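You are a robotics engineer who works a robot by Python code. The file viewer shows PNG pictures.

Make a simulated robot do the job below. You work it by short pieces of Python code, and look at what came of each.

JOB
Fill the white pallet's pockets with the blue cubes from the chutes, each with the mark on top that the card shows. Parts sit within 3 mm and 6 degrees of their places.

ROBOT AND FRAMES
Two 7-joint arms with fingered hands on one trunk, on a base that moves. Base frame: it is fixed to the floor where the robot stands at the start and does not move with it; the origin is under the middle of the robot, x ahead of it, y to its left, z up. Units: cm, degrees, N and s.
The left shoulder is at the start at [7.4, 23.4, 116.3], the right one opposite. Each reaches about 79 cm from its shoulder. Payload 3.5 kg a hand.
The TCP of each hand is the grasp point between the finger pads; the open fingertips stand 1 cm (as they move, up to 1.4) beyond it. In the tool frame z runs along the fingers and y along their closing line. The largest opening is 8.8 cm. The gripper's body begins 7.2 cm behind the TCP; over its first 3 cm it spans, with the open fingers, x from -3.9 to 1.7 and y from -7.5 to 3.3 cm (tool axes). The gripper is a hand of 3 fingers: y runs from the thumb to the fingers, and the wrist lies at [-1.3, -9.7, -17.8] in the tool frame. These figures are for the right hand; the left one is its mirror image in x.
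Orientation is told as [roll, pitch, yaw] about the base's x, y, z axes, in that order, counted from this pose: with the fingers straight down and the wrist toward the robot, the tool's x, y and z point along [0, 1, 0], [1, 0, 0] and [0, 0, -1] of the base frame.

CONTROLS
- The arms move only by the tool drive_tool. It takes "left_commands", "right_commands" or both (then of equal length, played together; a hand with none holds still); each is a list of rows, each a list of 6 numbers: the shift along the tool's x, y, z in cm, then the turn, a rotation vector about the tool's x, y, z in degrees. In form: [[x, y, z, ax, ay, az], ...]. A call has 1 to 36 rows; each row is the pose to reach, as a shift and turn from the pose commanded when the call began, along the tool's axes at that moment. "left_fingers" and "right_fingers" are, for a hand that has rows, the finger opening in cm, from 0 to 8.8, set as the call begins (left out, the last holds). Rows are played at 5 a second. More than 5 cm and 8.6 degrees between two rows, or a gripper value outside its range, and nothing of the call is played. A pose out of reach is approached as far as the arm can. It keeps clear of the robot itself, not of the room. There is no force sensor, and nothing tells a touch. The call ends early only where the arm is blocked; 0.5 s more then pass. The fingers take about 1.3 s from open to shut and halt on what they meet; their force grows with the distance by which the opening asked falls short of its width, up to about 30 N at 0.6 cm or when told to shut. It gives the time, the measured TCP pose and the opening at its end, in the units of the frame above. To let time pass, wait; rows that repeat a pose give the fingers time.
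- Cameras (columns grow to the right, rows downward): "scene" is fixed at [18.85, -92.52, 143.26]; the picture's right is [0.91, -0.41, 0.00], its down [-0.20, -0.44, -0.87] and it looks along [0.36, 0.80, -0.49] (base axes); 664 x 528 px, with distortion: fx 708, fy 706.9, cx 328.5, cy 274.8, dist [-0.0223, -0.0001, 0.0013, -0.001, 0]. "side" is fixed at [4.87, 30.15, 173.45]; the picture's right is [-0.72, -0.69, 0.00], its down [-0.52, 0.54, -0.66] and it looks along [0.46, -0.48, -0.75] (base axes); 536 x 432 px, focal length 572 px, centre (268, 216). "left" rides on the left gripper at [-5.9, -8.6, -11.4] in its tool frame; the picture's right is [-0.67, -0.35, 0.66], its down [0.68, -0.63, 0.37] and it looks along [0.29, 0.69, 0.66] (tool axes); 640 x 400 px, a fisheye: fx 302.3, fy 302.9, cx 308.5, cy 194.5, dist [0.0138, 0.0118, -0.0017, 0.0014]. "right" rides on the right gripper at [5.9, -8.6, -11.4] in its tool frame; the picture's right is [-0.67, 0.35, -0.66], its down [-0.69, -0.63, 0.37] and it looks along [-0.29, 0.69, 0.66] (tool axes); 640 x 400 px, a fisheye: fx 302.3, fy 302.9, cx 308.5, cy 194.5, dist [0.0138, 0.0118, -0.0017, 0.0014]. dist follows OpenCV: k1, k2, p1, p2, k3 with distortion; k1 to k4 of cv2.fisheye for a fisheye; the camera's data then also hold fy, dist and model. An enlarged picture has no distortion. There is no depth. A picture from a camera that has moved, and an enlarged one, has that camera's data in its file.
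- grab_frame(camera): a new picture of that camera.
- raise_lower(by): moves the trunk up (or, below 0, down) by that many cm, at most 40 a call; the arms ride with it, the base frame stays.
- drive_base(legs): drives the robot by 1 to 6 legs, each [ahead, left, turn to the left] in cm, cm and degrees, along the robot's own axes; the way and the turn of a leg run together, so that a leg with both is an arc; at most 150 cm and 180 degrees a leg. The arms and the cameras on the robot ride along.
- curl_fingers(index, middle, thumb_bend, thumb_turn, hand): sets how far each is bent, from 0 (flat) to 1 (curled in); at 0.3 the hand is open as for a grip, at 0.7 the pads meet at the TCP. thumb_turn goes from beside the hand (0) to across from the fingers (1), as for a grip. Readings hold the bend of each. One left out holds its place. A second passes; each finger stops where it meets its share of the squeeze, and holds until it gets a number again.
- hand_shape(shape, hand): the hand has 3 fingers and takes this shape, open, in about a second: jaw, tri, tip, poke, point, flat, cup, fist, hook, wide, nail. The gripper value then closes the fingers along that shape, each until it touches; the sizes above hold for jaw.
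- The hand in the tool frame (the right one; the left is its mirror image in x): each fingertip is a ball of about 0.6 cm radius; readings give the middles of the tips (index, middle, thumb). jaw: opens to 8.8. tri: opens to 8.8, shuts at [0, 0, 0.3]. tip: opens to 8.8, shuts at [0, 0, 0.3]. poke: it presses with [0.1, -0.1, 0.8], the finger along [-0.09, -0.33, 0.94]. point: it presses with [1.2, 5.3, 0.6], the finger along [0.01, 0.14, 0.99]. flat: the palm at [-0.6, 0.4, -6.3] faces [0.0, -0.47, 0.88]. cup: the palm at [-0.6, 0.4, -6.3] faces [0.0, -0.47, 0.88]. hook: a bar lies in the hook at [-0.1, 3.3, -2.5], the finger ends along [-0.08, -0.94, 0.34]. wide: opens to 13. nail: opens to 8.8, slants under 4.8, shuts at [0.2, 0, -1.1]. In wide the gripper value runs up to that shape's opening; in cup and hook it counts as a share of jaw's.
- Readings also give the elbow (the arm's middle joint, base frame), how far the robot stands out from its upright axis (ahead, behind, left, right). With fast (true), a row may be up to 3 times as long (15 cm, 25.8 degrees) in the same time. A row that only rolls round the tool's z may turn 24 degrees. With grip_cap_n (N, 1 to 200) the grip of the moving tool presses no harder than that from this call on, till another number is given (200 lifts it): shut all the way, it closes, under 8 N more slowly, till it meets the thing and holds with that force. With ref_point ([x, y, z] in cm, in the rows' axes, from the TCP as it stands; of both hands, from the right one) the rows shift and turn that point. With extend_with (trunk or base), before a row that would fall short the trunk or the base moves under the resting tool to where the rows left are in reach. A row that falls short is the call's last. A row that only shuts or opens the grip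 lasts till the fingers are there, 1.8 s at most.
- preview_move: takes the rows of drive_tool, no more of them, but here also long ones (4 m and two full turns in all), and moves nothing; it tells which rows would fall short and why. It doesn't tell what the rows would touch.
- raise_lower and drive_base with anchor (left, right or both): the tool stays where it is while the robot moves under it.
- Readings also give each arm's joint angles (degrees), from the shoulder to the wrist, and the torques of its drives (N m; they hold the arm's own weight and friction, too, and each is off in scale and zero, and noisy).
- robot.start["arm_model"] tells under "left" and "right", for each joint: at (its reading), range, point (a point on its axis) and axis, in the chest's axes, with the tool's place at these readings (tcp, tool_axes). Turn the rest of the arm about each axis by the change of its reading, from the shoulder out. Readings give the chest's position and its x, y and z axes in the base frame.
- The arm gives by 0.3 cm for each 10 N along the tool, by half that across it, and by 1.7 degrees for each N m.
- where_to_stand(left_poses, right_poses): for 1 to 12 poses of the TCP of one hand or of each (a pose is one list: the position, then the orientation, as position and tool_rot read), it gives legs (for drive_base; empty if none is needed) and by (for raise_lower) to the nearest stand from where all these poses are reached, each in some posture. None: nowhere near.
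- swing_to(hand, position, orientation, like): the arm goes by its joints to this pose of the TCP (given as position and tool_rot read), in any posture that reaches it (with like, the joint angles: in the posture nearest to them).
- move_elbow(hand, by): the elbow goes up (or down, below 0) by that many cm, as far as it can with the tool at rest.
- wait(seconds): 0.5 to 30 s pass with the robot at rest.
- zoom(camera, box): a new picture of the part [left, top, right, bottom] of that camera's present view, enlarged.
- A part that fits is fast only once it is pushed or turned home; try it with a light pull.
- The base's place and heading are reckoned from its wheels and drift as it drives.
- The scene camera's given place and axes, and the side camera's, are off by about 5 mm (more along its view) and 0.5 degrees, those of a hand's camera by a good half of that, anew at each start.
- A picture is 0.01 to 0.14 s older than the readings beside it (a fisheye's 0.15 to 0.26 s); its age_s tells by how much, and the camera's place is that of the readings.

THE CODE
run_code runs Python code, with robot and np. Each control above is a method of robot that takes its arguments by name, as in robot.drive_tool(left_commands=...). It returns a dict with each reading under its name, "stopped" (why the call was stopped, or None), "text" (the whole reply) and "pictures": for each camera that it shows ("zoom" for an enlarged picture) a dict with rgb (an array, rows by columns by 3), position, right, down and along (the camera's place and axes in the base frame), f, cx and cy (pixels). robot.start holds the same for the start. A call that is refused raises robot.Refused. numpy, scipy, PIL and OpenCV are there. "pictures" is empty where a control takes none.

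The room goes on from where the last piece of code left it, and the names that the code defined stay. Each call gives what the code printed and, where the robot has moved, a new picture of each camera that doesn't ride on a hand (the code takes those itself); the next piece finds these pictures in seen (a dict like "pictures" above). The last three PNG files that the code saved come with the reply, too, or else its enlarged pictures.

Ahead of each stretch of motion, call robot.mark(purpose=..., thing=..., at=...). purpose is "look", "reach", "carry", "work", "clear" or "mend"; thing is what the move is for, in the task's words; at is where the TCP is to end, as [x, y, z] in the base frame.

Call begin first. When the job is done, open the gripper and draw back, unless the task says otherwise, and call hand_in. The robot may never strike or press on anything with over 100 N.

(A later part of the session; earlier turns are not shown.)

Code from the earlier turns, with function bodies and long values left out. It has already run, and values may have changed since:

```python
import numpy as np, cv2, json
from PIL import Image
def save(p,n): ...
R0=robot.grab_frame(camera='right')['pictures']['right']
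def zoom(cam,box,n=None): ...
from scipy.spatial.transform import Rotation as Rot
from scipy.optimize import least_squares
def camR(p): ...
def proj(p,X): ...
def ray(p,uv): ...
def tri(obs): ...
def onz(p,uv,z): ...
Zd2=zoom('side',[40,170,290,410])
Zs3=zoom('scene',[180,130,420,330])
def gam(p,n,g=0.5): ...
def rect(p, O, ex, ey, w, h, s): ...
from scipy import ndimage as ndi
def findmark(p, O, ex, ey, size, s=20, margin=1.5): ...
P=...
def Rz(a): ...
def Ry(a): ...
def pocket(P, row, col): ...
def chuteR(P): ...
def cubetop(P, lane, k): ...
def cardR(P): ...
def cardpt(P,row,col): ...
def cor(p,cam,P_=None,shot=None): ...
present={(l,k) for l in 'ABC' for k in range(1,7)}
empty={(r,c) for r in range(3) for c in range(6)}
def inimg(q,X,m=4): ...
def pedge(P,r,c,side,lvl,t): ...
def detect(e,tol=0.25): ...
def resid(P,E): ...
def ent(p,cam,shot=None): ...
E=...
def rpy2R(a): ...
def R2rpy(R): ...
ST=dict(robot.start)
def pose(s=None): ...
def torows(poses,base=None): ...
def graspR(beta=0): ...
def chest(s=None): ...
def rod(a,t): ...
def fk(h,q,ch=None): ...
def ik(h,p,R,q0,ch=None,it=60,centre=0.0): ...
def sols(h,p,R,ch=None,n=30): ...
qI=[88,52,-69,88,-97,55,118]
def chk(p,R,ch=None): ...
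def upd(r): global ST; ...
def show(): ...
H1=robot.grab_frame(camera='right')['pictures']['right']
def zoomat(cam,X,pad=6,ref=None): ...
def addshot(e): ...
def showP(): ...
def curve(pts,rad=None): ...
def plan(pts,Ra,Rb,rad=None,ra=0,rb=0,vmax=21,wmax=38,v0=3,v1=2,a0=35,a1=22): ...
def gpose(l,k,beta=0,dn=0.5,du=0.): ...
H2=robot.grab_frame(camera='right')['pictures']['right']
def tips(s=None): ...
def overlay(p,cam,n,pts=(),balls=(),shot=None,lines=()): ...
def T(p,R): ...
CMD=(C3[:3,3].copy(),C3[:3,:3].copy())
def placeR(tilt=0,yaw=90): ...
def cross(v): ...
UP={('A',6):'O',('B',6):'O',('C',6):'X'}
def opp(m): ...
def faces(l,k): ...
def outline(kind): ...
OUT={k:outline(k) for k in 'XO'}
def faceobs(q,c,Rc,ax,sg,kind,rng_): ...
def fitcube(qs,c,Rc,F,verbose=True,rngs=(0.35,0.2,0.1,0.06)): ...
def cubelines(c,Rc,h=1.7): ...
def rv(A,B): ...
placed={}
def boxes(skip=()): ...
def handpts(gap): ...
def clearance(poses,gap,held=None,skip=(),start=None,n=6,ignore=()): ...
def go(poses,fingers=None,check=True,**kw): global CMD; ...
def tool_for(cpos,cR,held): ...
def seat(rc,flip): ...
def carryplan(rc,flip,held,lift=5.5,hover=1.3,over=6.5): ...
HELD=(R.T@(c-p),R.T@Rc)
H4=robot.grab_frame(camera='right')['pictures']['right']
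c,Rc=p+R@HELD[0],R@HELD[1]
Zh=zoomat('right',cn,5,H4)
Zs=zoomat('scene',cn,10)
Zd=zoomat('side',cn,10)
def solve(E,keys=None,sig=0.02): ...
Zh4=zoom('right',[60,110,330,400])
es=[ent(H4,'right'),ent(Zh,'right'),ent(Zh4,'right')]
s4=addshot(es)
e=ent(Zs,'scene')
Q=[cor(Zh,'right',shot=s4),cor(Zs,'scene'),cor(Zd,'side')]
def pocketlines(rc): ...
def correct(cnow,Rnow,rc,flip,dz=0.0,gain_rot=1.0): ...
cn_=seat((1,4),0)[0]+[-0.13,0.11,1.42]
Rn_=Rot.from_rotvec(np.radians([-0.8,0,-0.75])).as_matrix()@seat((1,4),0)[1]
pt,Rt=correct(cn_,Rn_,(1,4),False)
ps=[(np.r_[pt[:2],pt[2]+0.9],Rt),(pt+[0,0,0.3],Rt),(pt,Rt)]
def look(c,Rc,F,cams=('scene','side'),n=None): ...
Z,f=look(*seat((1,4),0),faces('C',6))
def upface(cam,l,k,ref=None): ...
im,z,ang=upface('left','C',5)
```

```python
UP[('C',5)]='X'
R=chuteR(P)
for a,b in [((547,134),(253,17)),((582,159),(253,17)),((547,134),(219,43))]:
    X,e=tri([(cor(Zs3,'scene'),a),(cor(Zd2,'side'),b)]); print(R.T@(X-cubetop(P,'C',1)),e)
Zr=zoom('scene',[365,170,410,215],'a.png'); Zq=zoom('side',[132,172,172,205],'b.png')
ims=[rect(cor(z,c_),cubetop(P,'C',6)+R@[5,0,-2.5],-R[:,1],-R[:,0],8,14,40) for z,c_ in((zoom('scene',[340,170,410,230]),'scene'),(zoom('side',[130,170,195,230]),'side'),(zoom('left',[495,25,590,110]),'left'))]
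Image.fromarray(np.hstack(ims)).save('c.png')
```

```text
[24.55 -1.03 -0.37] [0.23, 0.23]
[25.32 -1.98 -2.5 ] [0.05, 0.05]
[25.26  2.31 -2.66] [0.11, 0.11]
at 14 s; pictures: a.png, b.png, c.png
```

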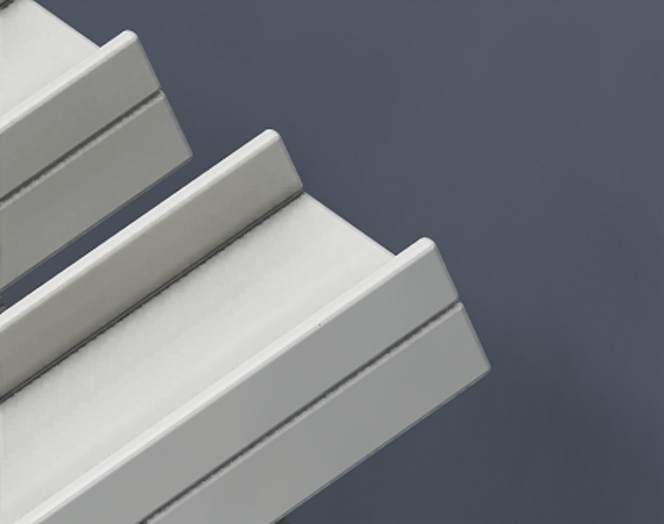

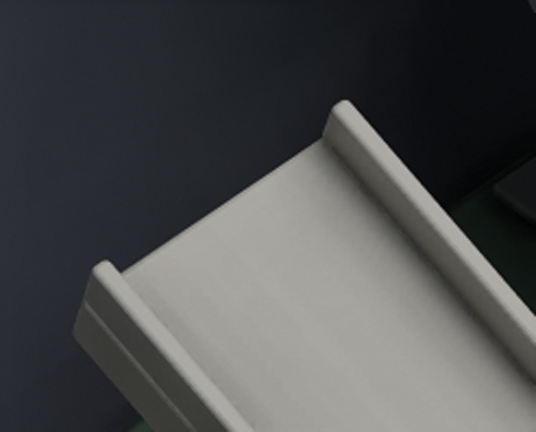

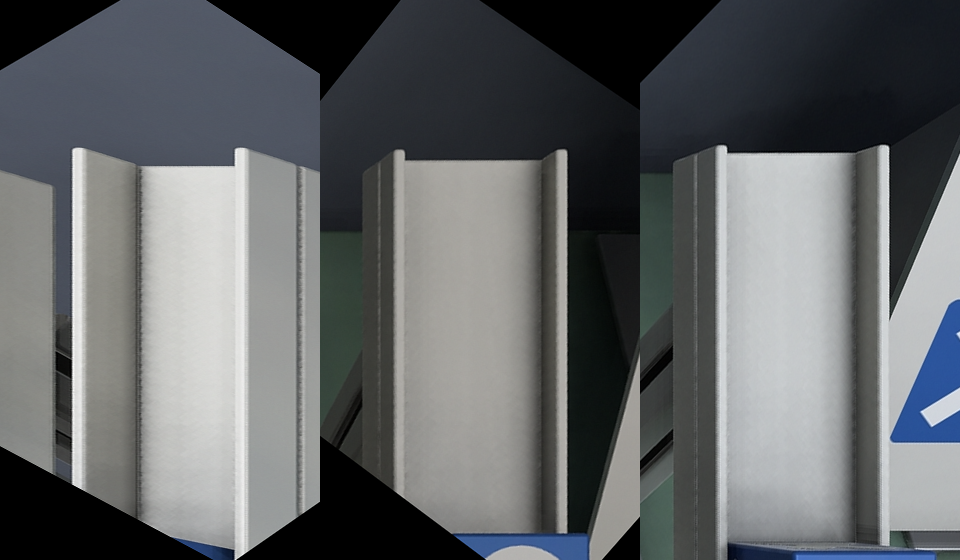

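```python
def boxes(skip=()):
    B=[]; R=chuteR(P); Rp=Rz(P['pyaw'])
    for l in 'ABC':
        o=cubetop(P,l,1)
        B.append((f'floor{l}',o+R@[11.5,0,-3.9],R,[13.8,2.2,0.5]))
        for s in(-1,1): B.append((f'rail{l}',o+R@[11.5,s*2.05,-2.95],R,[13.8,0.15,0.45]))
        B.append((f'stop{l}',o+R@[-2.1,0,-2.4],R,[0.4,2.2,2.1]))
    for l,k in present:
        if (l,k) not in skip: B.append((f'{l}{k}',cubetop(P,l,k)-1.7*R[:,2],R,[1.7]*3))
    for rc in placed:
        if rc not in skip: B.append((f'p{rc}',placed[rc],Rp,[1.7,1.7,1.7]))
    B.append(('pallet',(pocket(P,1,2)+pocket(P,1,3))/2+[0,0,-1.4],Rp,[9,18.5,2]))
    Rk=cardR(P); B.append(('card',(cardpt(P,1,2)+cardpt(P,1,3))/2+Rk@[0.5,0,-0.5],Rk,[14.5,21,0.5]))
    B.append(('table',np.array([57,-20,85.]),Rp,[22,36,2]))
    return B
def gpose(l,k,beta=0):
    R=chuteR(P); G=graspR(beta); c=cubetop(P,l,k)-1.7*R[:,2]
    if beta>20: tipc=c+R@[0.5,0.1,0.72]
    else: tipc=c+R@[0,0.1,0.95]+G@[0.1,0,0]
    return tipc-G@[0,0,0.3],G
def reachplan(l,k,beta,start=None,up=3.0,app=6.5):
    g,G=gpose(l,k,beta); p0,R0_=start or CMD; n=chuteR(P)[:,2]
    d=n-G[:,2]*0.6; d/=np.linalg.norm(d)
    return plan([p0,p0+[0,0,up],g+d*app,g],R0_,G,rad=[(up,8),(9,app-2.6)],ra=0.8,rb=2.5,v0=5)
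def clearplan(dy=0.,h=2.2):
    p,R=CMD; s=Rz(P['pyaw'])@[0,dy,0]
    return [(p+s,R),(p+s+[0,0,0.8],R),(p+s+[0,0,h],R)]
placed[(1,4)]=seat((1,4),0)[0]+[0.06,0.03,0]; empty.discard((1,4))
cp=clearplan(); rp=reachplan('C',5,46,start=cp[-1])
print(np.array([p for p,_ in rp]))
print(clearance(rp,5.0,start=cp[-1],n=10))
print(robot.preview_move(right_commands=torows(cp+rp,CMD))['text'])
print(ik('right',*rp[-1],qI,it=80,centre=1)[:2])
```

```text
[[ 50.28 -42.46  97.39]
 [ 50.67 -40.18  98.99]
 [ 51.28 -36.53 100.14]
 [ 51.93 -32.67 100.9 ]
 [ 52.59 -28.8  101.63]
 [ 53.24 -24.94 102.37]
 [ 53.89 -21.07 103.1 ]
 [ 54.54 -17.21 103.84]
 [ 55.2  -13.34 104.55]
 [ 55.91  -9.55 104.83]
 [ 56.63  -6.65 103.97]
 [ 57.12  -5.84 101.9 ]
 [ 57.36  -5.84 100.35]
 [ 57.49  -5.84  99.58]]
[(0.73, 'railC', 'tip', 14.0), (0.75, 'C5', 'thumbtip', 13.3), (1.12, 'B6', 'PIP', 14.0), (1.44, 'floorC', 'tip', 14.0), (1.78, 'C4', 'tip', 14.0), (1.82, 'B5', 'PIP', 14.0), (1.89, 'p(1, 4)', 'thumbtip', 0.3), (2.08, 'railB', 'DIP', 14.0), (2.55, 'floorB', 'tip', 14.0), (3.01, 'B4', 'tip', 14.0)]
every row is in reach
right fingertips at the last pose, as now bent (base frame): [[56.9, -3.9, 99.4], [58.2, -3.8, 99.0], [57.4, -8.0, 99.4]]
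(array([ 97.03,  27.37, -81.71,  32.24, -74.46, 107.15,  84.27]), np.float64(3.491665653253806e-14))
at 14 s; pictures: scene, side
```

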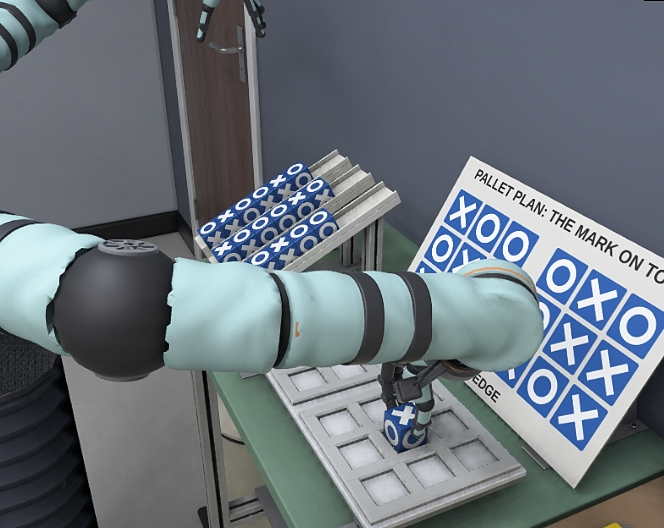

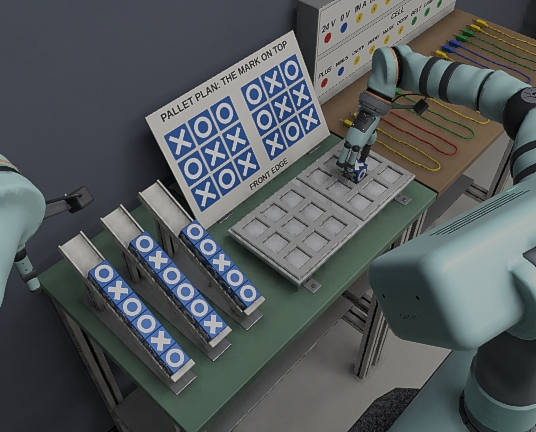

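```python
def mark(purpose,thing,at): robot.mark(purpose=purpose,thing=thing,at=[float(v) for v in at])
mark('clear','blue cube in its pocket',cp[-1][0])
r=go(cp,4.0,check=False); print(ST['right_fingertips'])
Z,f=look(*seat((1,4),0),faces('C',6)); print(f[0]-seat((1,4),0)[0],rv(f[1],seat((1,4),0)[1])); placed[(1,4)]=f[0]; save(Z['scene'],'a.png')
mark('reach','blue cube in the right chute, to be turned X up',rp[-1][0])
r=go(rp,5.0); show()
H5=robot.grab_frame(camera='right')['pictures']['right']; save(H5,'b.png')
Zs6=zoomat('scene',tips(),25); overlay(Zs6,'scene','c.png',[],tips())
R=chuteR(P); print((tips()-(cubetop(P,'C',5)-1.7*R[:,2]))@R)
```

```text
t=15.9 rows=3 err [-0.03  0.16  0.02] [-0.1 -0.1 -0.4] gap 3.92 q [ 77  82 -78  65 -71 100  51]
[[0.51, 2.62, 0.42], [-1.0, 2.58, 0.28], [-0.07, -2.7, 0.31]]
cube fit ([201, 185], 0.014)
[ 0.02 -0.    0.01] [-0.24  0.08  1.58]
t=19.8 rows=14 err [-0.03  0.05 -0.  ] [0.2 0.1 0.1] gap 4.84 q [ 97  30 -82  37 -74 105  87]
{'time': 19.8, 'right_position': [57.46, -5.79, 99.58], 'right_tool_rot': [20.1, -0.2, 90.9], 'right_finger_gap': 4.84, 'right_fingertips': [[0.55, 3.06, 0.38], [-0.97, 2.99, 0.27], [0.02, -3.17, 0.33]], 'right_joint angles': [97.3, 29.6, -81.5, 36.6, -73.5, 105.3, 86.8], 'chest position': [1.76, -0.0, 114.81]}
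[[ 0.03  3.21  1.08]
 [ 1.17  3.14  0.06]
 [ 0.44 -3.02  0.71]]
at 20 s; pictures: scene, side, a.png, b.png, c.png
```

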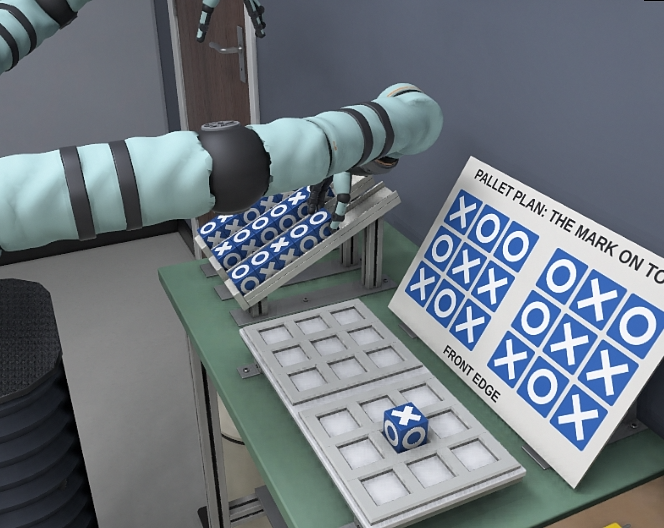

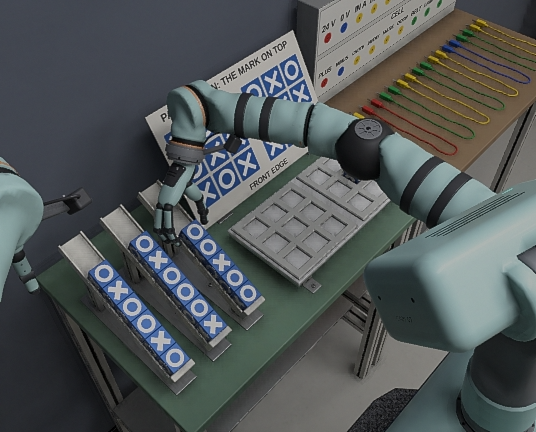

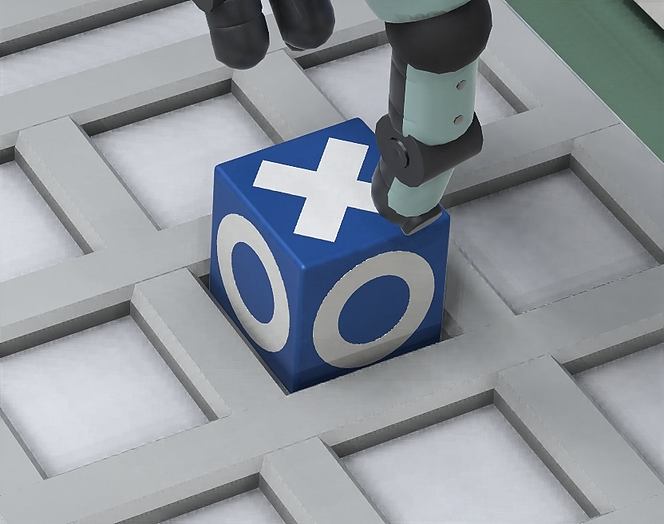

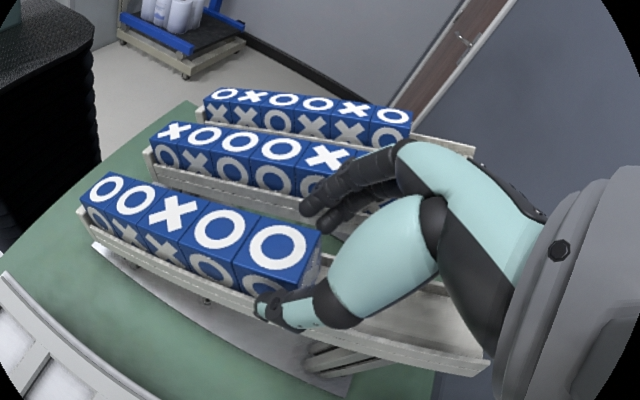

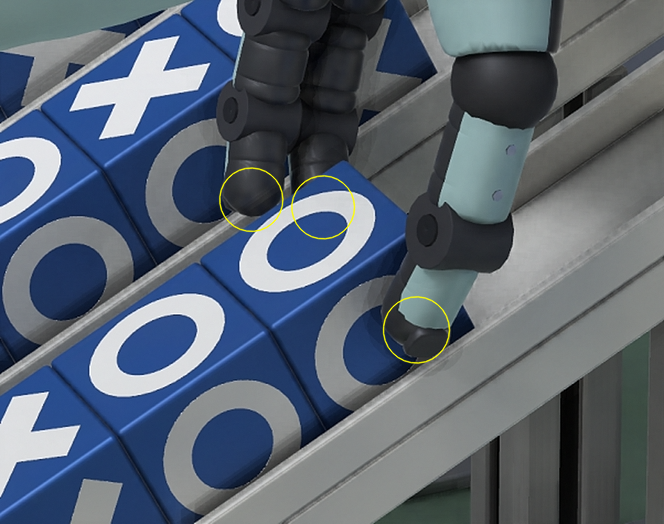

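```python
im,z,ang=upface('right','C',5,H5); print(ang); Image.fromarray(im).save('a.png')
def grip(l,k):
    global HELD,CUR
    r=upd(robot.drive_tool(right_commands=[[0.]*6],right_fingers=0.0,grip_cap_n=12))
    print('t',ST['time'],'gap',ST['right_finger_gap'],ST['right_fingertips'])
    R=chuteR(P); c0=cubetop(P,l,k)-1.7*R[:,2]; CUR=(l,k)
    z=zoomat('right',[c0+R@[a,b,d] for a in(-2.2,2.2) for b in(-2.2,2.2) for d in(-2.2,2.2)],6)
    zs=zoomat('scene',[c0+R@[a,b,d] for a in(-2.6,2.6) for b in(-2.6,2.6) for d in(-2.6,2.6)],8)
    f=fitcube([cor(z,'right')],c0,R,faces(l,k)); print('cube in chute',R.T@(f[0]-c0),R.T@rv(f[1],R))
    # the tool's pose that belongs to this picture
    Rt=camR(z).T@MOUNT_R.T; pt=z['position']-Rt@MOUNT_P
    HELD=(Rt.T@(f[0]-pt),Rt.T@f[1]); print('held',HELD[0])
    return z,zs
MOUNT_P=np.array([5.9,-8.6,-11.4])
Ms=[rpy2R(a).T@camR(h).T for h,a in((R0,[0,0.1,0]),(H1,[-0.1,0.3,90.6]),(H2,[-25.7,-0.2,90.9]),(H4,[0.2,0,90.5]),(H5,[20.1,-0.2,90.9]))]
MOUNT_R=Rot.from_matrix(Ms).mean().as_matrix(); print(MOUNT_R.T,[rv(m,MOUNT_R).round(2) for m in Ms])
for h,p_,a in((R0,[52.22,-20.48,121.85],[0,0.1,0]),(H1,[58.9,-7.93,117.98],[-0.1,0.3,90.6]),(H2,[58.45,-6.04,103.53],[-25.7,-0.2,90.9]),(H4,[50.15,-42.79,95.31],[0.2,0,90.5]),(H5,[57.46,-5.79,99.58],[20.1,-0.2,90.9])):
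    print(rpy2R(a).T@(h['position']-p_))
z,zs=grip('C',5); save(z,'b.png'); save(zs,'c.png')
ps=carryplan((0,0),True,HELD); print(np.array([p for p,_ in ps]),R2rpy(ps[-1][1])); print(clearance(ps,3.0,HELD,skip=[('C',5)],n=10))
print(robot.preview_move(right_commands=torows(ps,CMD))['text'])
```

```text
11.4
[[-0.67  0.35 -0.65]
 [-0.69 -0.63  0.37]
 [-0.28  0.69  0.66]] [array([-0.06, -0.03,  0.03]), array([-0.09,  0.1 , -0.11]), array([-0.11,  0.05,  0.05]), array([ 0.19, -0.1 ,  0.04]), array([ 0.09, -0.02, -0.  ])]
[  6.03  -8.58 -11.5 ]
[  5.62  -8.61 -11.41]
[  5.74  -8.52 -11.33]
[  5.82  -8.37 -11.26]
[  5.9   -8.55 -11.45]
t 21.1 gap 2.96 [[0.56, 1.98, 0.31], [-1.03, 2.0, 0.34], [0.02, -2.2, 0.14]]
cube fit ([99], 0.002)
cube in chute [-0.   -0.16 -0.03] [-0.19 -0.04  0.22]
held [-0.18 -0.33  1.19]
[[ 57.01  -5.85 100.69]
 [ 55.99  -6.17 102.84]
 [ 55.3   -8.08 103.3 ]
 [ 55.02  -9.67 102.99]
 [ 54.84 -11.06 102.55]
 [ 54.71 -12.36 102.06]
 [ 54.6  -13.62 101.51]
 [ 54.49 -14.89 100.87]
 [ 54.37 -16.2  100.05]
 [ 54.24 -17.58  98.8 ]
 [ 54.16 -18.53  96.76]
 [ 54.16 -18.55  95.19]
 [ 54.16 -18.55  94.41]] [-43.85  -0.11  91.11]
[(-0.05, 'railC', 'cube', 0.3), (0.0, 'C4', 'cube', 0.3), (0.36, 'floorC', 'cube', 0.3), (0.67, 'railC', 'tip', 0.3), (0.7, 'pallet', 'cube', 13.0), (1.33, 'C4', 'tip', 0.3), (1.57, 'floorC', 'tip', 0.3), (1.8, 'B6', 'PIP', 0.3), (1.97, 'pallet', 'tip', 13.0), (2.49, 'B5', 'PIP', 0.3)]
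every row is in reach
right fingertips at the last pose, as now bent (base frame): [[54.0, -16.5, 93.8], [55.0, -16.5, 94.9], [54.3, -20.7, 94.3]]
at 21 s; pictures: scene, side, a.png, b.png, c.png
```

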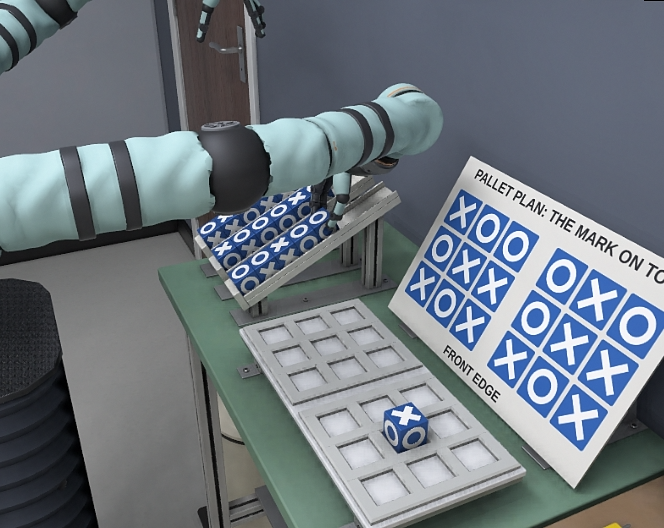

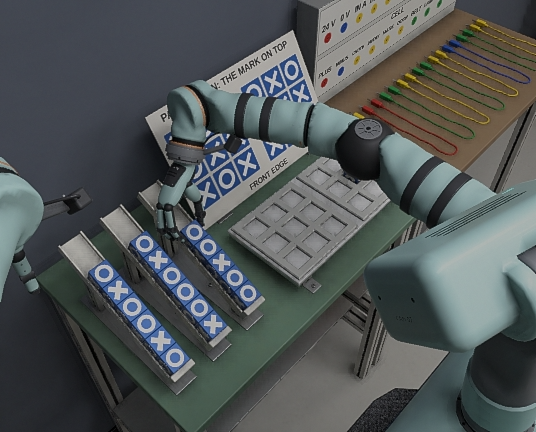

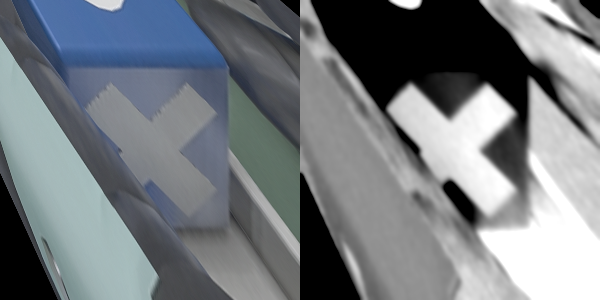

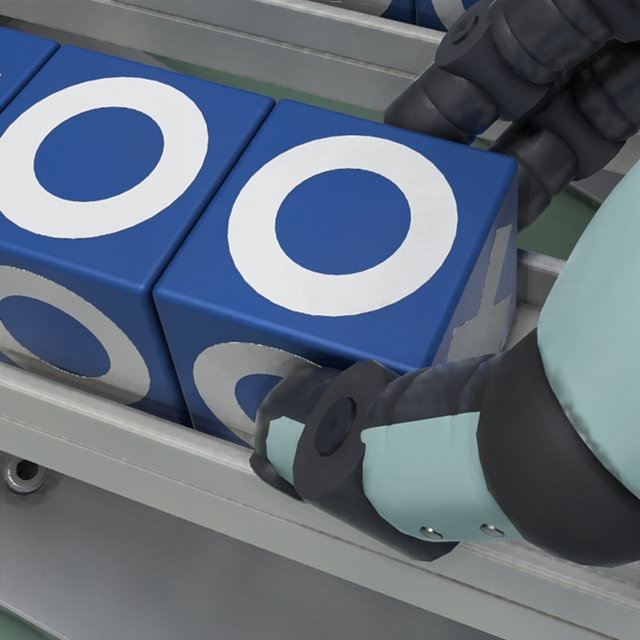

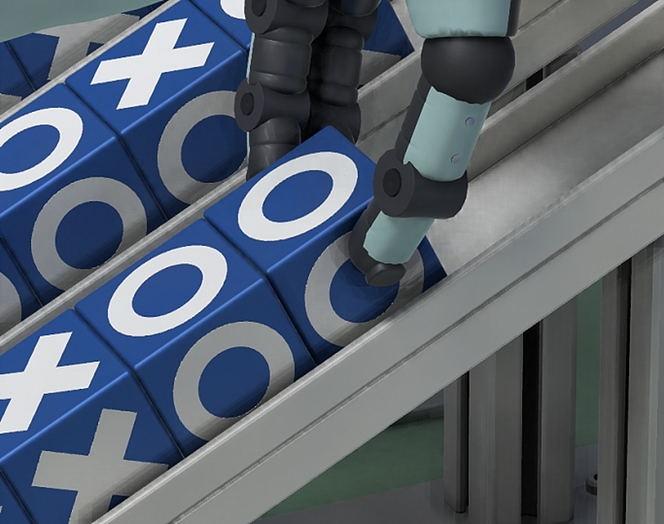

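```python
def fmt(f,rc,flip):
    cs,Rs=seat(rc,flip); return f"{(f[0]-cs).round(2)} rot {rv(f[1],Rs).round(1)} {f[2]}"
def hover(rc,flip,pics=True):
    global MEAS
    p,R=pose(); c,Rc=p+R@HELD[0],R@HELD[1]; F=faces(*CUR)
    cn=[c+Rc@[a,b,d] for a in(-2.8,2.8) for b in(-2.8,2.8) for d in(-2.8,2.8)]
    Hh=robot.grab_frame(camera='right')['pictures']['right']
    Z={'scene':zoomat('scene',cn,8),'side':zoomat('side',cn,8),'right':zoomat('right',cn,2,Hh)}
    res={}
    for cam in Z:
        f=fitcube([cor(Z[cam],cam)],c,Rc,F,False); res[cam]=f
        if f: print(' ',cam,fmt(f,rc,flip))
    good=[cam for cam in('scene','side') if res[cam] and res[cam][2][0][0]>=40 and res[cam][2][1]<0.02]
    # hand camera, registered to the pallet
    e=ent(Hh,'right','sT'); e['empty'].discard(rc)
    for i in range(6): P[f'sT_{i}']=0.
    for tol in(0.25,0.12):
        detect(e,tol)
        if len(e['obs'])>=6: solve([e],[f'sT_{i}' for i in range(6)])
    qh=cor(Z['right'],'right',shot='sT'); fh=fitcube([qh],c,Rc,F,False)
    print('  right reg',len(e['obs']),fmt(fh,rc,flip))
    for i in range(6): P.pop(f'sT_{i}')
    qs=[cor(Z[cam],cam) for cam in good]+([qh] if len(good)<2 else [])
    f=fitcube(qs,c,Rc,F,False); print('  USED',good,fmt(f,rc,flip)); MEAS=f
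    if pics:
        Image.fromarray(np.hstack([cv2.resize(Z[k]['rgb'],(int(Z[k]['rgb'].shape[1]*400/Z[k]['rgb'].shape[0]),400)) for k in Z])).save('a.png'); save(Hh,'b.png')
    return f
mark('carry','blue cube, turned X up, to its pocket',ps[-1][0]-[0,0,1.3])
r=go(ps); present.discard(CUR); f=hover((0,0),True)
im,z,ang=upface('left','C',4); print(ang); Image.fromarray(im).save('c.png')
```

```text
t=24.9 rows=13 err [ 0.12 -0.03  0.06] [ 0.1  0.3 -0.1] gap 2.92 q [  71   78  -74  115 -112   24  129]
  scene [0.13 0.05 1.53] rot [ 0.8  2.2 -0.4] ([154], 0.003)
  side [ 5.05 -5.34 -6.69] rot [-33.   24.3 -32.4] ([30], 0.019)
  right [0.18 0.05 1.27] rot [ 0.8  2.  -0.6] ([135], 0.003)
  right reg 25 [0.1  0.24 1.35] rot [ 0.7  2.1 -0.6] ([101], 0.003)
  USED ['scene'] [0.29 0.37 1.31] rot [ 0.9  1.9 -0.4] ([156, 134], 0.017)
7.9
at 25 s; pictures: scene, side, a.png, b.png, c.png
```

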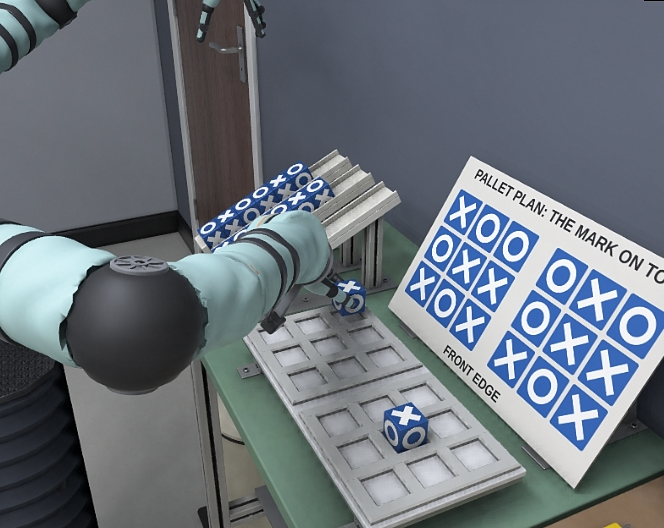

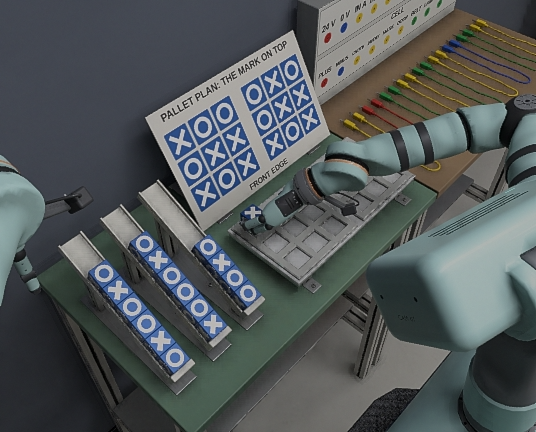

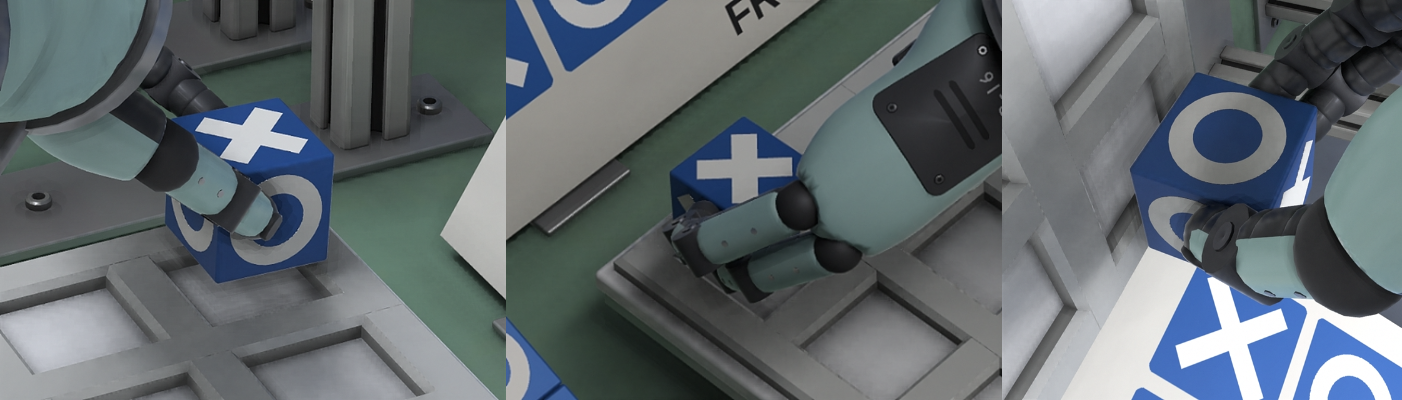

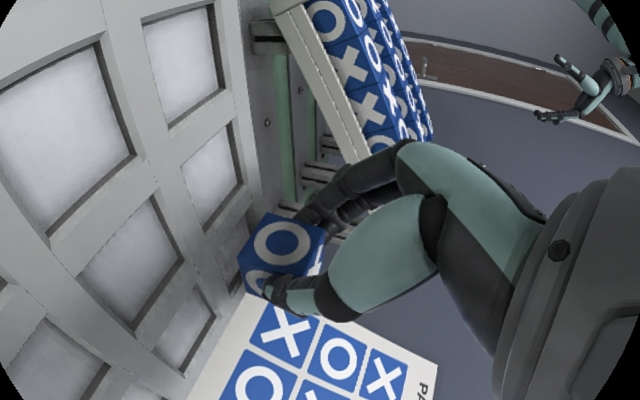

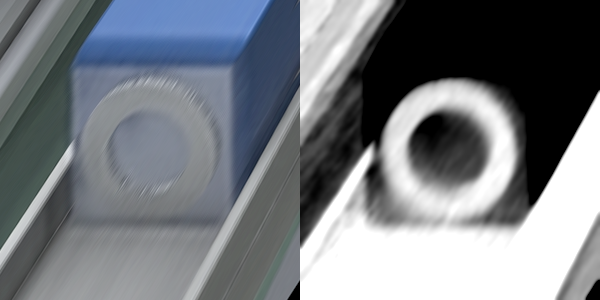

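```python
UP[('C',4)]='O'
MH=1.7; MS=1.0
src='''
def faceobs(q,c,Rc,ax,sg,kind,rng_):
    n=np.eye(3)[ax]*sg; e1=np.eye(3)[(ax+1)%3]; e2=np.eye(3)[(ax+2)%3]
    v=q['position']-(c+Rc@n*1.7); dist=np.linalg.norm(v)
    if v@(Rc@n)/dist<0.17: return []
    p2,n2=OUT[kind]; Xl=n*MH+MS*(p2[:,:1]*e1+p2[:,1:]*e2); Nl=n2[:,:1]*e1+n2[:,1:]*e2; Tl=np.cross(n,Nl)
    X=c+Xl@Rc.T; u=proj(q,X); t=proj(q,X+0.02*Tl@Rc.T)-u; t/=np.linalg.norm(t,axis=1)[:,None]
    nn=np.stack([-t[:,1],t[:,0]],1); dn=((proj(q,X+0.02*Nl@Rc.T)-u)*nn).sum(1)/0.02; nn*=np.sign(dn)[:,None]; dn=np.abs(dn)
    w_=np.cross(v/dist,Rc@e1); pxcm=np.linalg.norm(proj(q,X[0]+0.1*w_/np.linalg.norm(w_))[0]-u[0])/0.1
    if '_R' not in q:
        f=q['rgb'].astype(float); q['_R']=ndi.gaussian_filter(f[...,0],0.8); q['_B']=ndi.gaussian_filter(f[...,2],0.8)
    h,w=q['_R'].shape; obs=[]
    for i in range(len(X)):
        W=max(rng_*pxcm,2); m=max(2.,0.09*dn[i]); ss=np.arange(-W-m,W+m,0.5); pt=u[i]+ss[:,None]*nn[i]
        if pt.min()<1 or pt[:,0].max()>w-2 or pt[:,1].max()>h-2: continue
        Rr=ndi.map_coordinates(q['_R'],[pt[:,1],pt[:,0]],order=1); Bb=ndi.map_coordinates(q['_B'],[pt[:,1],pt[:,0]],order=1)
        d=-np.gradient(Rr); k=int(m/0.5); best=None
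        for j in range(k,len(ss)-k):
            if d[j]>=d[j-1] and d[j]>=d[j+1] and Rr[j-k]-Rr[j+k]>14 and Rr[j+k]<0.62*Bb[j+k] and Rr[j-k]>0.85*Bb[j-k] and Rr[j-k]>0.75*Bb[j+k] and d[j]>0.6*d[j-k:j+k+1].max():
                if best is None or abs(ss[j])<abs(ss[best]): best=j
        if best is None: continue
        lo=best-k; j=lo+np.argmax(d[lo:best+k+1]); j=min(max(j,1),len(d)-2)
        den=d[j-1]-2*d[j]+d[j+1]; off=np.clip(0.5*(d[j-1]-d[j+1])/den,-1,1) if den<0 else 0
        obs.append((Xl[i],nn[i],u[i]+(ss[j]+0.5*off)*nn[i],pxcm))
    return obs
'''
exec(src)
def fitcube(qs,c,Rc,F,verbose=True,rngs=(0.35,0.2,0.1,0.06)):
    c=np.array(c,float); Rc=Rc.copy()
    for rg in rngs:
        O=[]
        for q in qs:
            o=[]
            for (ax,sg),kind in F.items():
                if kind: 
                    x=faceobs(q,c,Rc,ax,sg,kind,rg)
                    if len(x)>=8: o+=x
            O.append([np.array(a) for a in zip(*o)] if o else None)
        if all(o is None for o in O): return None
        def f(x):
            R2=Rot.from_rotvec(x[3:]).as_matrix()@Rc
            return np.concatenate([((proj(q,c+x[:3]+o[0]@R2.T)-o[2])*o[1]).sum(1)/o[3] for q,o in zip(qs,O) if o is not None]+[x[:3]*rg*0.3,x[3:]*rg*1.5])
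        s=least_squares(f,np.zeros(6),loss='soft_l1',f_scale=max(0.015,rg/5))
        c=c+s.x[:3]; Rc=Rot.from_rotvec(s.x[3:]).as_matrix()@Rc
    info=([0 if o is None else len(o[0]) for o in O],round(float(np.sqrt(np.mean(s.fun**2))),3))
    if verbose: print('cube fit',info)
    return c,Rc,info
Z,_=look(*seat((1,4),0),faces('C',6))
for MH,MS in((1.7,1),(1.72,1),(1.72,1.004),(1.71,1.004),(1.73,1.005)):
    print(MH,MS,[fmt(fitcube([cor(Z[k],k) for k in ks],*seat((1,4),0),faces('C',6),False),(1,4),0) for ks in(['scene'],['side'],['scene','side'])])
```

```text
cube fit ([213, 0], 0.004)
Traceback (most recent call last):
  File "code34", line 53, in <module>
    print(MH,MS,[fmt(fitcube([cor(Z[k],k) for k in ks],*seat((1,4),0),faces('C',6),False),(1,4),0) for ks in(['scene'],['side'],['scene','side'])])
                 ~~~^^^^^^^^^^^^^^^^^^^^^^^^^^^^^^^^^^^^^^^^^^^^^^^^^^^^^^^^^^^^^^^^^^^^^^^^^^^^^^
  File "code33", line 3, in fmt
    cs,Rs=seat(rc,flip); return f"{(f[0]-cs).round(2)} rot {rv(f[1],Rs).round(1)} {f[2]}"
                                    ~^^^
TypeError: 'NoneType' object is not subscriptable
at 25 s; pictures: 138_zoom.png, 140_zoom.png
```

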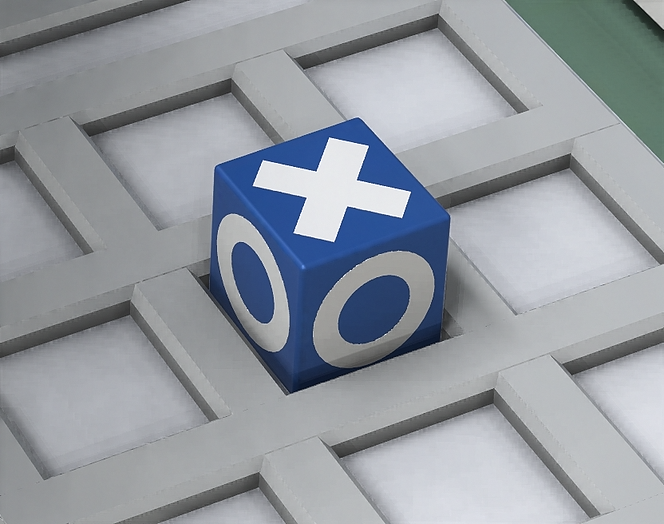

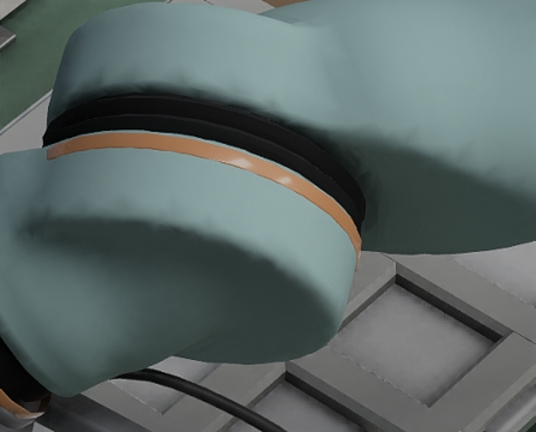

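```python
c_=seat((1,4),0)[0]+[-0.13,0.14,1.4]
for MH,MS in((1.7,1),(1.7,1.003),(1.71,1.003),(1.72,1.003),(1.72,1.006),(1.73,1.003)):
    print(MH,MS); 
    for qs in([Q[0]],[Q[1]],[Q[2]],Q[1:]): print('   ',fmt(fitcube(qs,c_,seat((1,4),0)[1],faces('C',6),False),(1,4),0))
```

```text
1.7 1
    [-0.12  0.04  1.46] rot [-0.7 -0.1 -1.1] ([162], 0.004)
    [-0.23 -0.03  1.61] rot [-0.7  0.  -0.9] ([179], 0.004)
    [-0.32  0.43  1.71] rot [-0.7 -0.  -0.7] ([164], 0.007)
    [-0.14  0.15  1.41] rot [-1.   0.2 -0.5] ([181, 163], 0.016)
1.7 1.003
    [-0.11  0.04  1.45] rot [-0.7 -0.1 -1.1] ([161], 0.005)
    [-0.2   0.02  1.56] rot [-0.7  0.  -0.9] ([179], 0.005)
    [-0.28  0.36  1.63] rot [-0.7 -0.  -0.7] ([164], 0.007)
    [-0.14  0.15  1.41] rot [-1.   0.1 -0.5] ([181, 163], 0.016)
1.71 1.003
    [-0.09  0.08  1.4 ] rot [-0.7 -0.1 -1.2] ([162], 0.003)
    [-0.09  0.2   1.38] rot [-0.8  0.1 -0.9] ([180], 0.005)
    [-0.1   0.07  1.32] rot [-0.8 -0.  -0.7] ([163], 0.007)
    [-0.13  0.15  1.41] rot [-0.9  0.1 -0.5] ([181, 163], 0.015)
1.72 1.003
    [-0.06  0.12  1.34] rot [-0.6 -0.1 -1.2] ([162], 0.005)
    [0.03 0.39 1.19] rot [-0.8  0.1 -0.9] ([180], 0.007)
    [ 0.07 -0.2   1.02] rot [-0.8 -0.  -0.8] ([163], 0.009)
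    [-0.13  0.15  1.42] rot [-0.9  0.1 -0.6] ([181, 163], 0.016)
1.72 1.006
    [-0.06  0.12  1.33] rot [-0.6 -0.1 -1.2] ([162], 0.004)
    [0.06 0.44 1.14] rot [-0.8  0.1 -0.9] ([180], 0.005)
    [ 0.11 -0.28  0.93] rot [-0.8 -0.  -0.7] ([163], 0.008)
    [-0.13  0.15  1.42] rot [-0.9  0.1 -0.5] ([180, 163], 0.017)
1.73 1.003
    [-0.03  0.15  1.29] rot [-0.6 -0.1 -1.2] ([162], 0.008)
    [0.15 0.58 0.99] rot [-0.8  0.1 -0.9] ([180], 0.009)
    [ 0.24 -0.48  0.71] rot [-0.8  0.  -0.8] ([164], 0.011)
    [-0.13  0.15  1.42] rot [-0.9  0.1 -0.6] ([180, 163], 0.02)
at 25 s; pictures: none, as the robot has not moved
```

```python
MH,MS=1.71,1.0015
f=hover((0,0),True,pics=False)
```

```text
scene [0.28 0.35 1.32] rot [ 0.8  2.1 -0.4] ([154], 0.003)
  side [0.14 0.44 1.48] rot [ 0.7  2.  -0.3] ([76], 0.006)
  right [0.24 0.09 1.24] rot [ 0.9  2.1 -0.5] ([133], 0.002)
  right reg 24 [0.14 0.26 1.34] rot [ 0.9  2.1 -0.5] ([100], 0.002)
  USED ['scene', 'side'] [0.26 0.33 1.33] rot [ 0.6  1.9 -0.3] ([154, 76], 0.012)
at 25 s; pictures: 143_zoom.png, 145_zoom.png, 146_zoom.png
```

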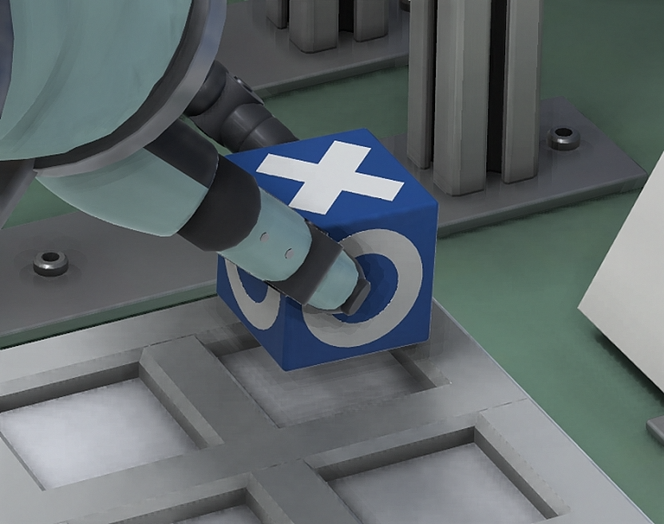

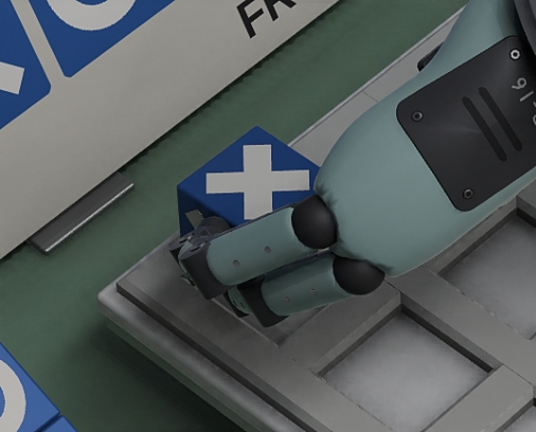

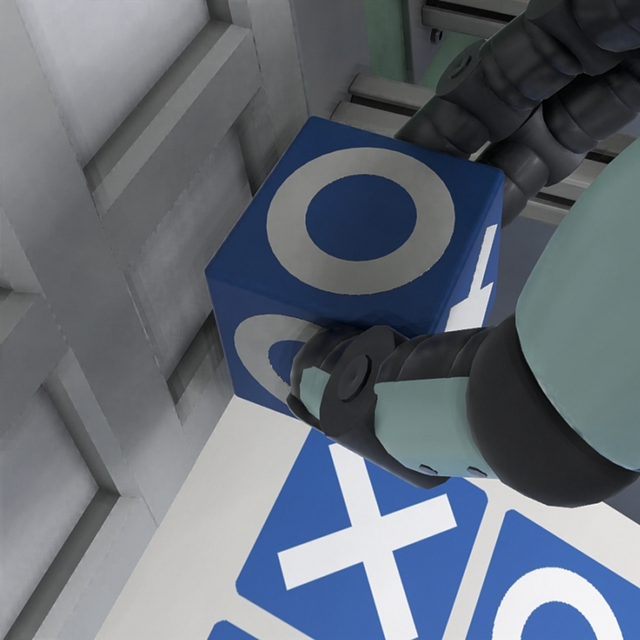

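```python
BI=[]
def setdown(rc,flip,f=None):
    f=f or MEAS
    p,R=CMD; BI.append((rc,flip,R.T@(f[0]-(p+R@HELD[0])),R.T@rv(f[1],R@HELD[1])))
    pt,Rt=correct(f[0],f[1],rc,flip); h=p[2]-pt[2]
    r=go([(pt+[0,0,0.65*h],Rt),(pt+[0,0,0.22*h],Rt),(pt,Rt)])
    cs,Rs=seat(rc,flip); cn=[cs+Rs@[a,b,d] for a in(-2.8,2.8) for b in(-2.8,2.8) for d in(-2.8,2.8)]
    Z={cam:zoomat(cam,cn,8) for cam in('scene','side')}
    f=fitcube([cor(z,cam) for cam,z in Z.items()],cs,Rs,faces(*CUR),False)
    print('  seat',fmt(f,rc,flip) if f else None)
    Z['right']=zoomat('right',cn,2)
    Image.fromarray(np.hstack([cv2.resize(Z[k]['rgb'],(int(Z[k]['rgb'].shape[1]*400/Z[k]['rgb'].shape[0]),400)) for k in Z])).save('c.png')
    return f
f=setdown((0,0),True); print(BI)
```

```text
t=25.9 rows=3 err [0.11 0.04 0.06] [-0.   0.3 -0. ] gap 2.92 q [  68   78  -72  116 -118   22  133]
  seat [-0.04 -0.02  0.07] rot [-0.4 -0.   0.2] ([146, 82], 0.015)
[((0, 0), True, array([-0.21,  0.33,  0.17]), array([-0.26,  1.85,  0.71]))]
at 26 s; pictures: scene, side, c.png
```

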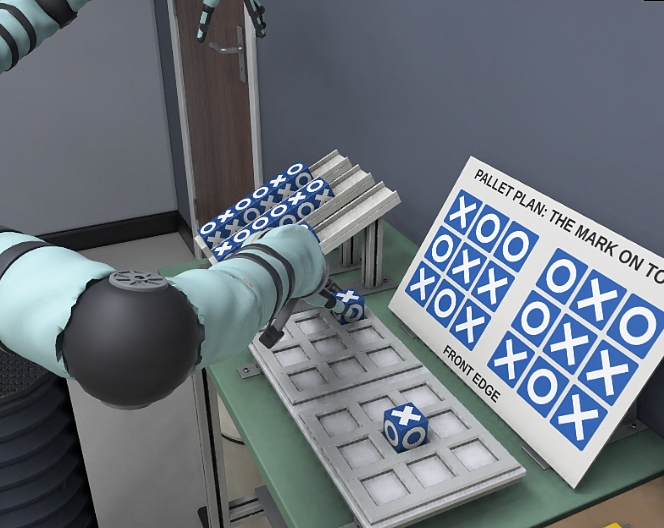

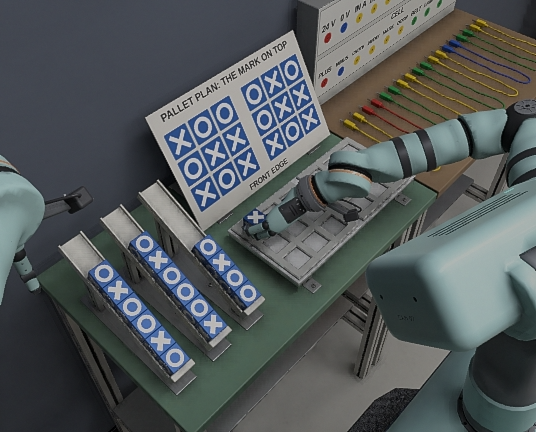

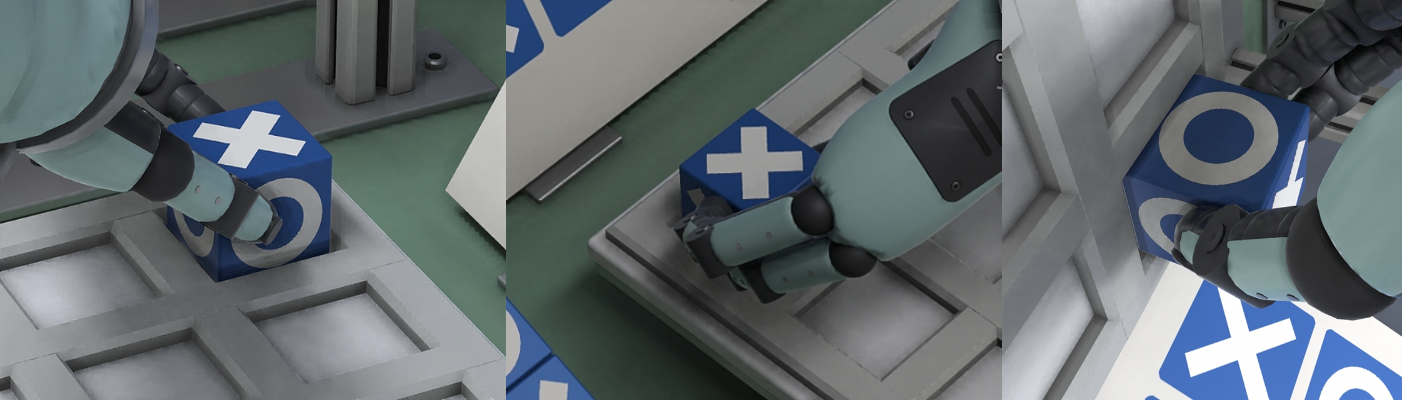

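```python
def safe_reach(l,k,beta,start,gap=5.0,need=0.62):
    best=None
    for up,app in((2.5,6),(3.5,6.5),(5,7),(6.5,7.5),(8,8.5),(10,10),(13,11),(16,12)):
        rp=reachplan(l,k,beta,start,up,app); cl=clearance(rp,gap,start=start,n=30)
        far=[c for c in cl if c[3]<len(rp)-2.0 and c[3]>0.5]
        if cl[0][0]>0.3 and (not far or far[0][0]>1.2): return rp,cl,(up,app)
    raise RuntimeError(('no reach path',cl[:5]))
def release(rc,flip,dy=0.,opening=4.2):
    cp=clearplan(dy,2.8 if flip else 2.3)
    mark('clear','blue cube in its pocket',cp[-1][0]); go(cp,opening,check=False)
    cs,Rs=seat(rc,flip); Z,f=look(cs,Rs,faces(*CUR)); print('  left at',rc,fmt(f,rc,flip) if f else None)
    placed[rc]=f[0] if f else cs; empty.discard(rc); INFO[rc]=(CUR,flip)
INFO={(1,4):(('C',6),False)}
def reach(l,k,beta):
    rp,cl,par=safe_reach(l,k,beta,CMD); print('reach',l,k,par,cl[:3])
    mark('reach','blue cube in the chute'+(', to be turned X up' if beta>20 else ''),rp[-1][0]); go(rp,5.0)
    R=chuteR(P); t=(tips()-(cubetop(P,l,k)-1.7*R[:,2]))@R; print('  tips',t.round(2).tolist())
def safe_carry(rc,flip):
    for lift,over in((5,6),(5.5,7),(6.5,7.5),(7.5,8.5),(9,9.5),(11,11),(13,13)):
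        ps=carryplan(rc,flip,HELD,lift=lift,over=over); cl=clearance(ps,3.0,HELD,skip=[CUR],n=40)
        mid=[c for c in cl if 1.4<c[3]<len(ps)-1.6]
        if not mid or mid[0][0]>1.0: return ps,cl,(lift,over)
    raise RuntimeError(('no carry path',cl[:6]))
for b in(-10,-14,-18): print(b,ik('right',pocket(P,0,5)+[0,0,3]+np.array([0,0,4]),placeR(-b),qI,it=80,centre=1)[:2])
release((0,0),True)
reach('C',4,-14)
z,zs=grip('C',4); save(z,'a.png')
HELD=(HELD[0]+[0,0.22,0.05],HELD[1])
ps,cl,par=safe_carry((0,5),False); print(par,cl[:6]); print(robot.preview_move(right_commands=torows(ps,CMD))['text'])
```

```text
-10 (array([ 80.59,  71.15, -78.93,  35.95, -74.73, 109.74,  30.57]), np.float64(1.6890428514022072e-14))
-14 (array([ 77.33,  75.23, -74.52,  43.59, -71.95, 102.61,  33.96]), np.float64(3.326292289700669e-14))
-18 (array([ 73.71,  78.42, -70.29,  49.61, -69.43,  96.44,  35.91]), np.float64(3.300906507642043e-14))
t=27.9 rows=3 err [-0.04 -0.02  0.04] [-0.   0.3 -0. ] gap 4.06 q [  73   80  -74  117 -113   24  131]
cube fit ([167, 72], 0.012)
  left at (0, 0) [-0.03 -0.01 -0.  ] rot [-0.4  0.3  0.2] ([167, 72], 0.012)
reach C 4 (2.5, 6) [(0.75, 'C4', 'thumbtip', 8.0), (1.23, 'C3', 'tip', 7.0), (1.29, 'railC', 'tip', 8.0)]
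t=30.6 rows=8 err [-0.01  0.13 -0.04] [-0.1  0.1  0.1] gap 4.99 q [  82   60  -72  115 -133   44  151]
  tips [[-0.7, 3.33, 0.76], [0.69, 3.26, 1.1], [-0.13, -3.02, 0.83]]
t 32.1 gap 2.94 [[0.55, 1.88, 0.33], [-0.9, 1.97, 0.28], [0.01, -2.23, 0.19]]
cube fit ([84], 0.002)
cube in chute [-0.14  0.03 -0.05] [ 0.06 -0.13 -0.08]
held [ 0.34 -0.2   1.17]
(5, 6) [(-0.19, 'C3', 'cube', 0.3), (0.07, 'railC', 'cube', 0.3), (0.35, 'floorC', 'cube', 0.3), (0.64, 'C3', 'tip', 0.3), (0.7, 'pallet', 'cube', 15.0), (1.42, 'railC', 'tip', 0.3)]
every row is in reach
right fingertips at the last pose, as now bent (base frame): [[55.1, -46.2, 94.5], [56.4, -46.0, 94.9], [55.6, -50.3, 94.8]]
at 32 s; pictures: scene, side, a.png
```

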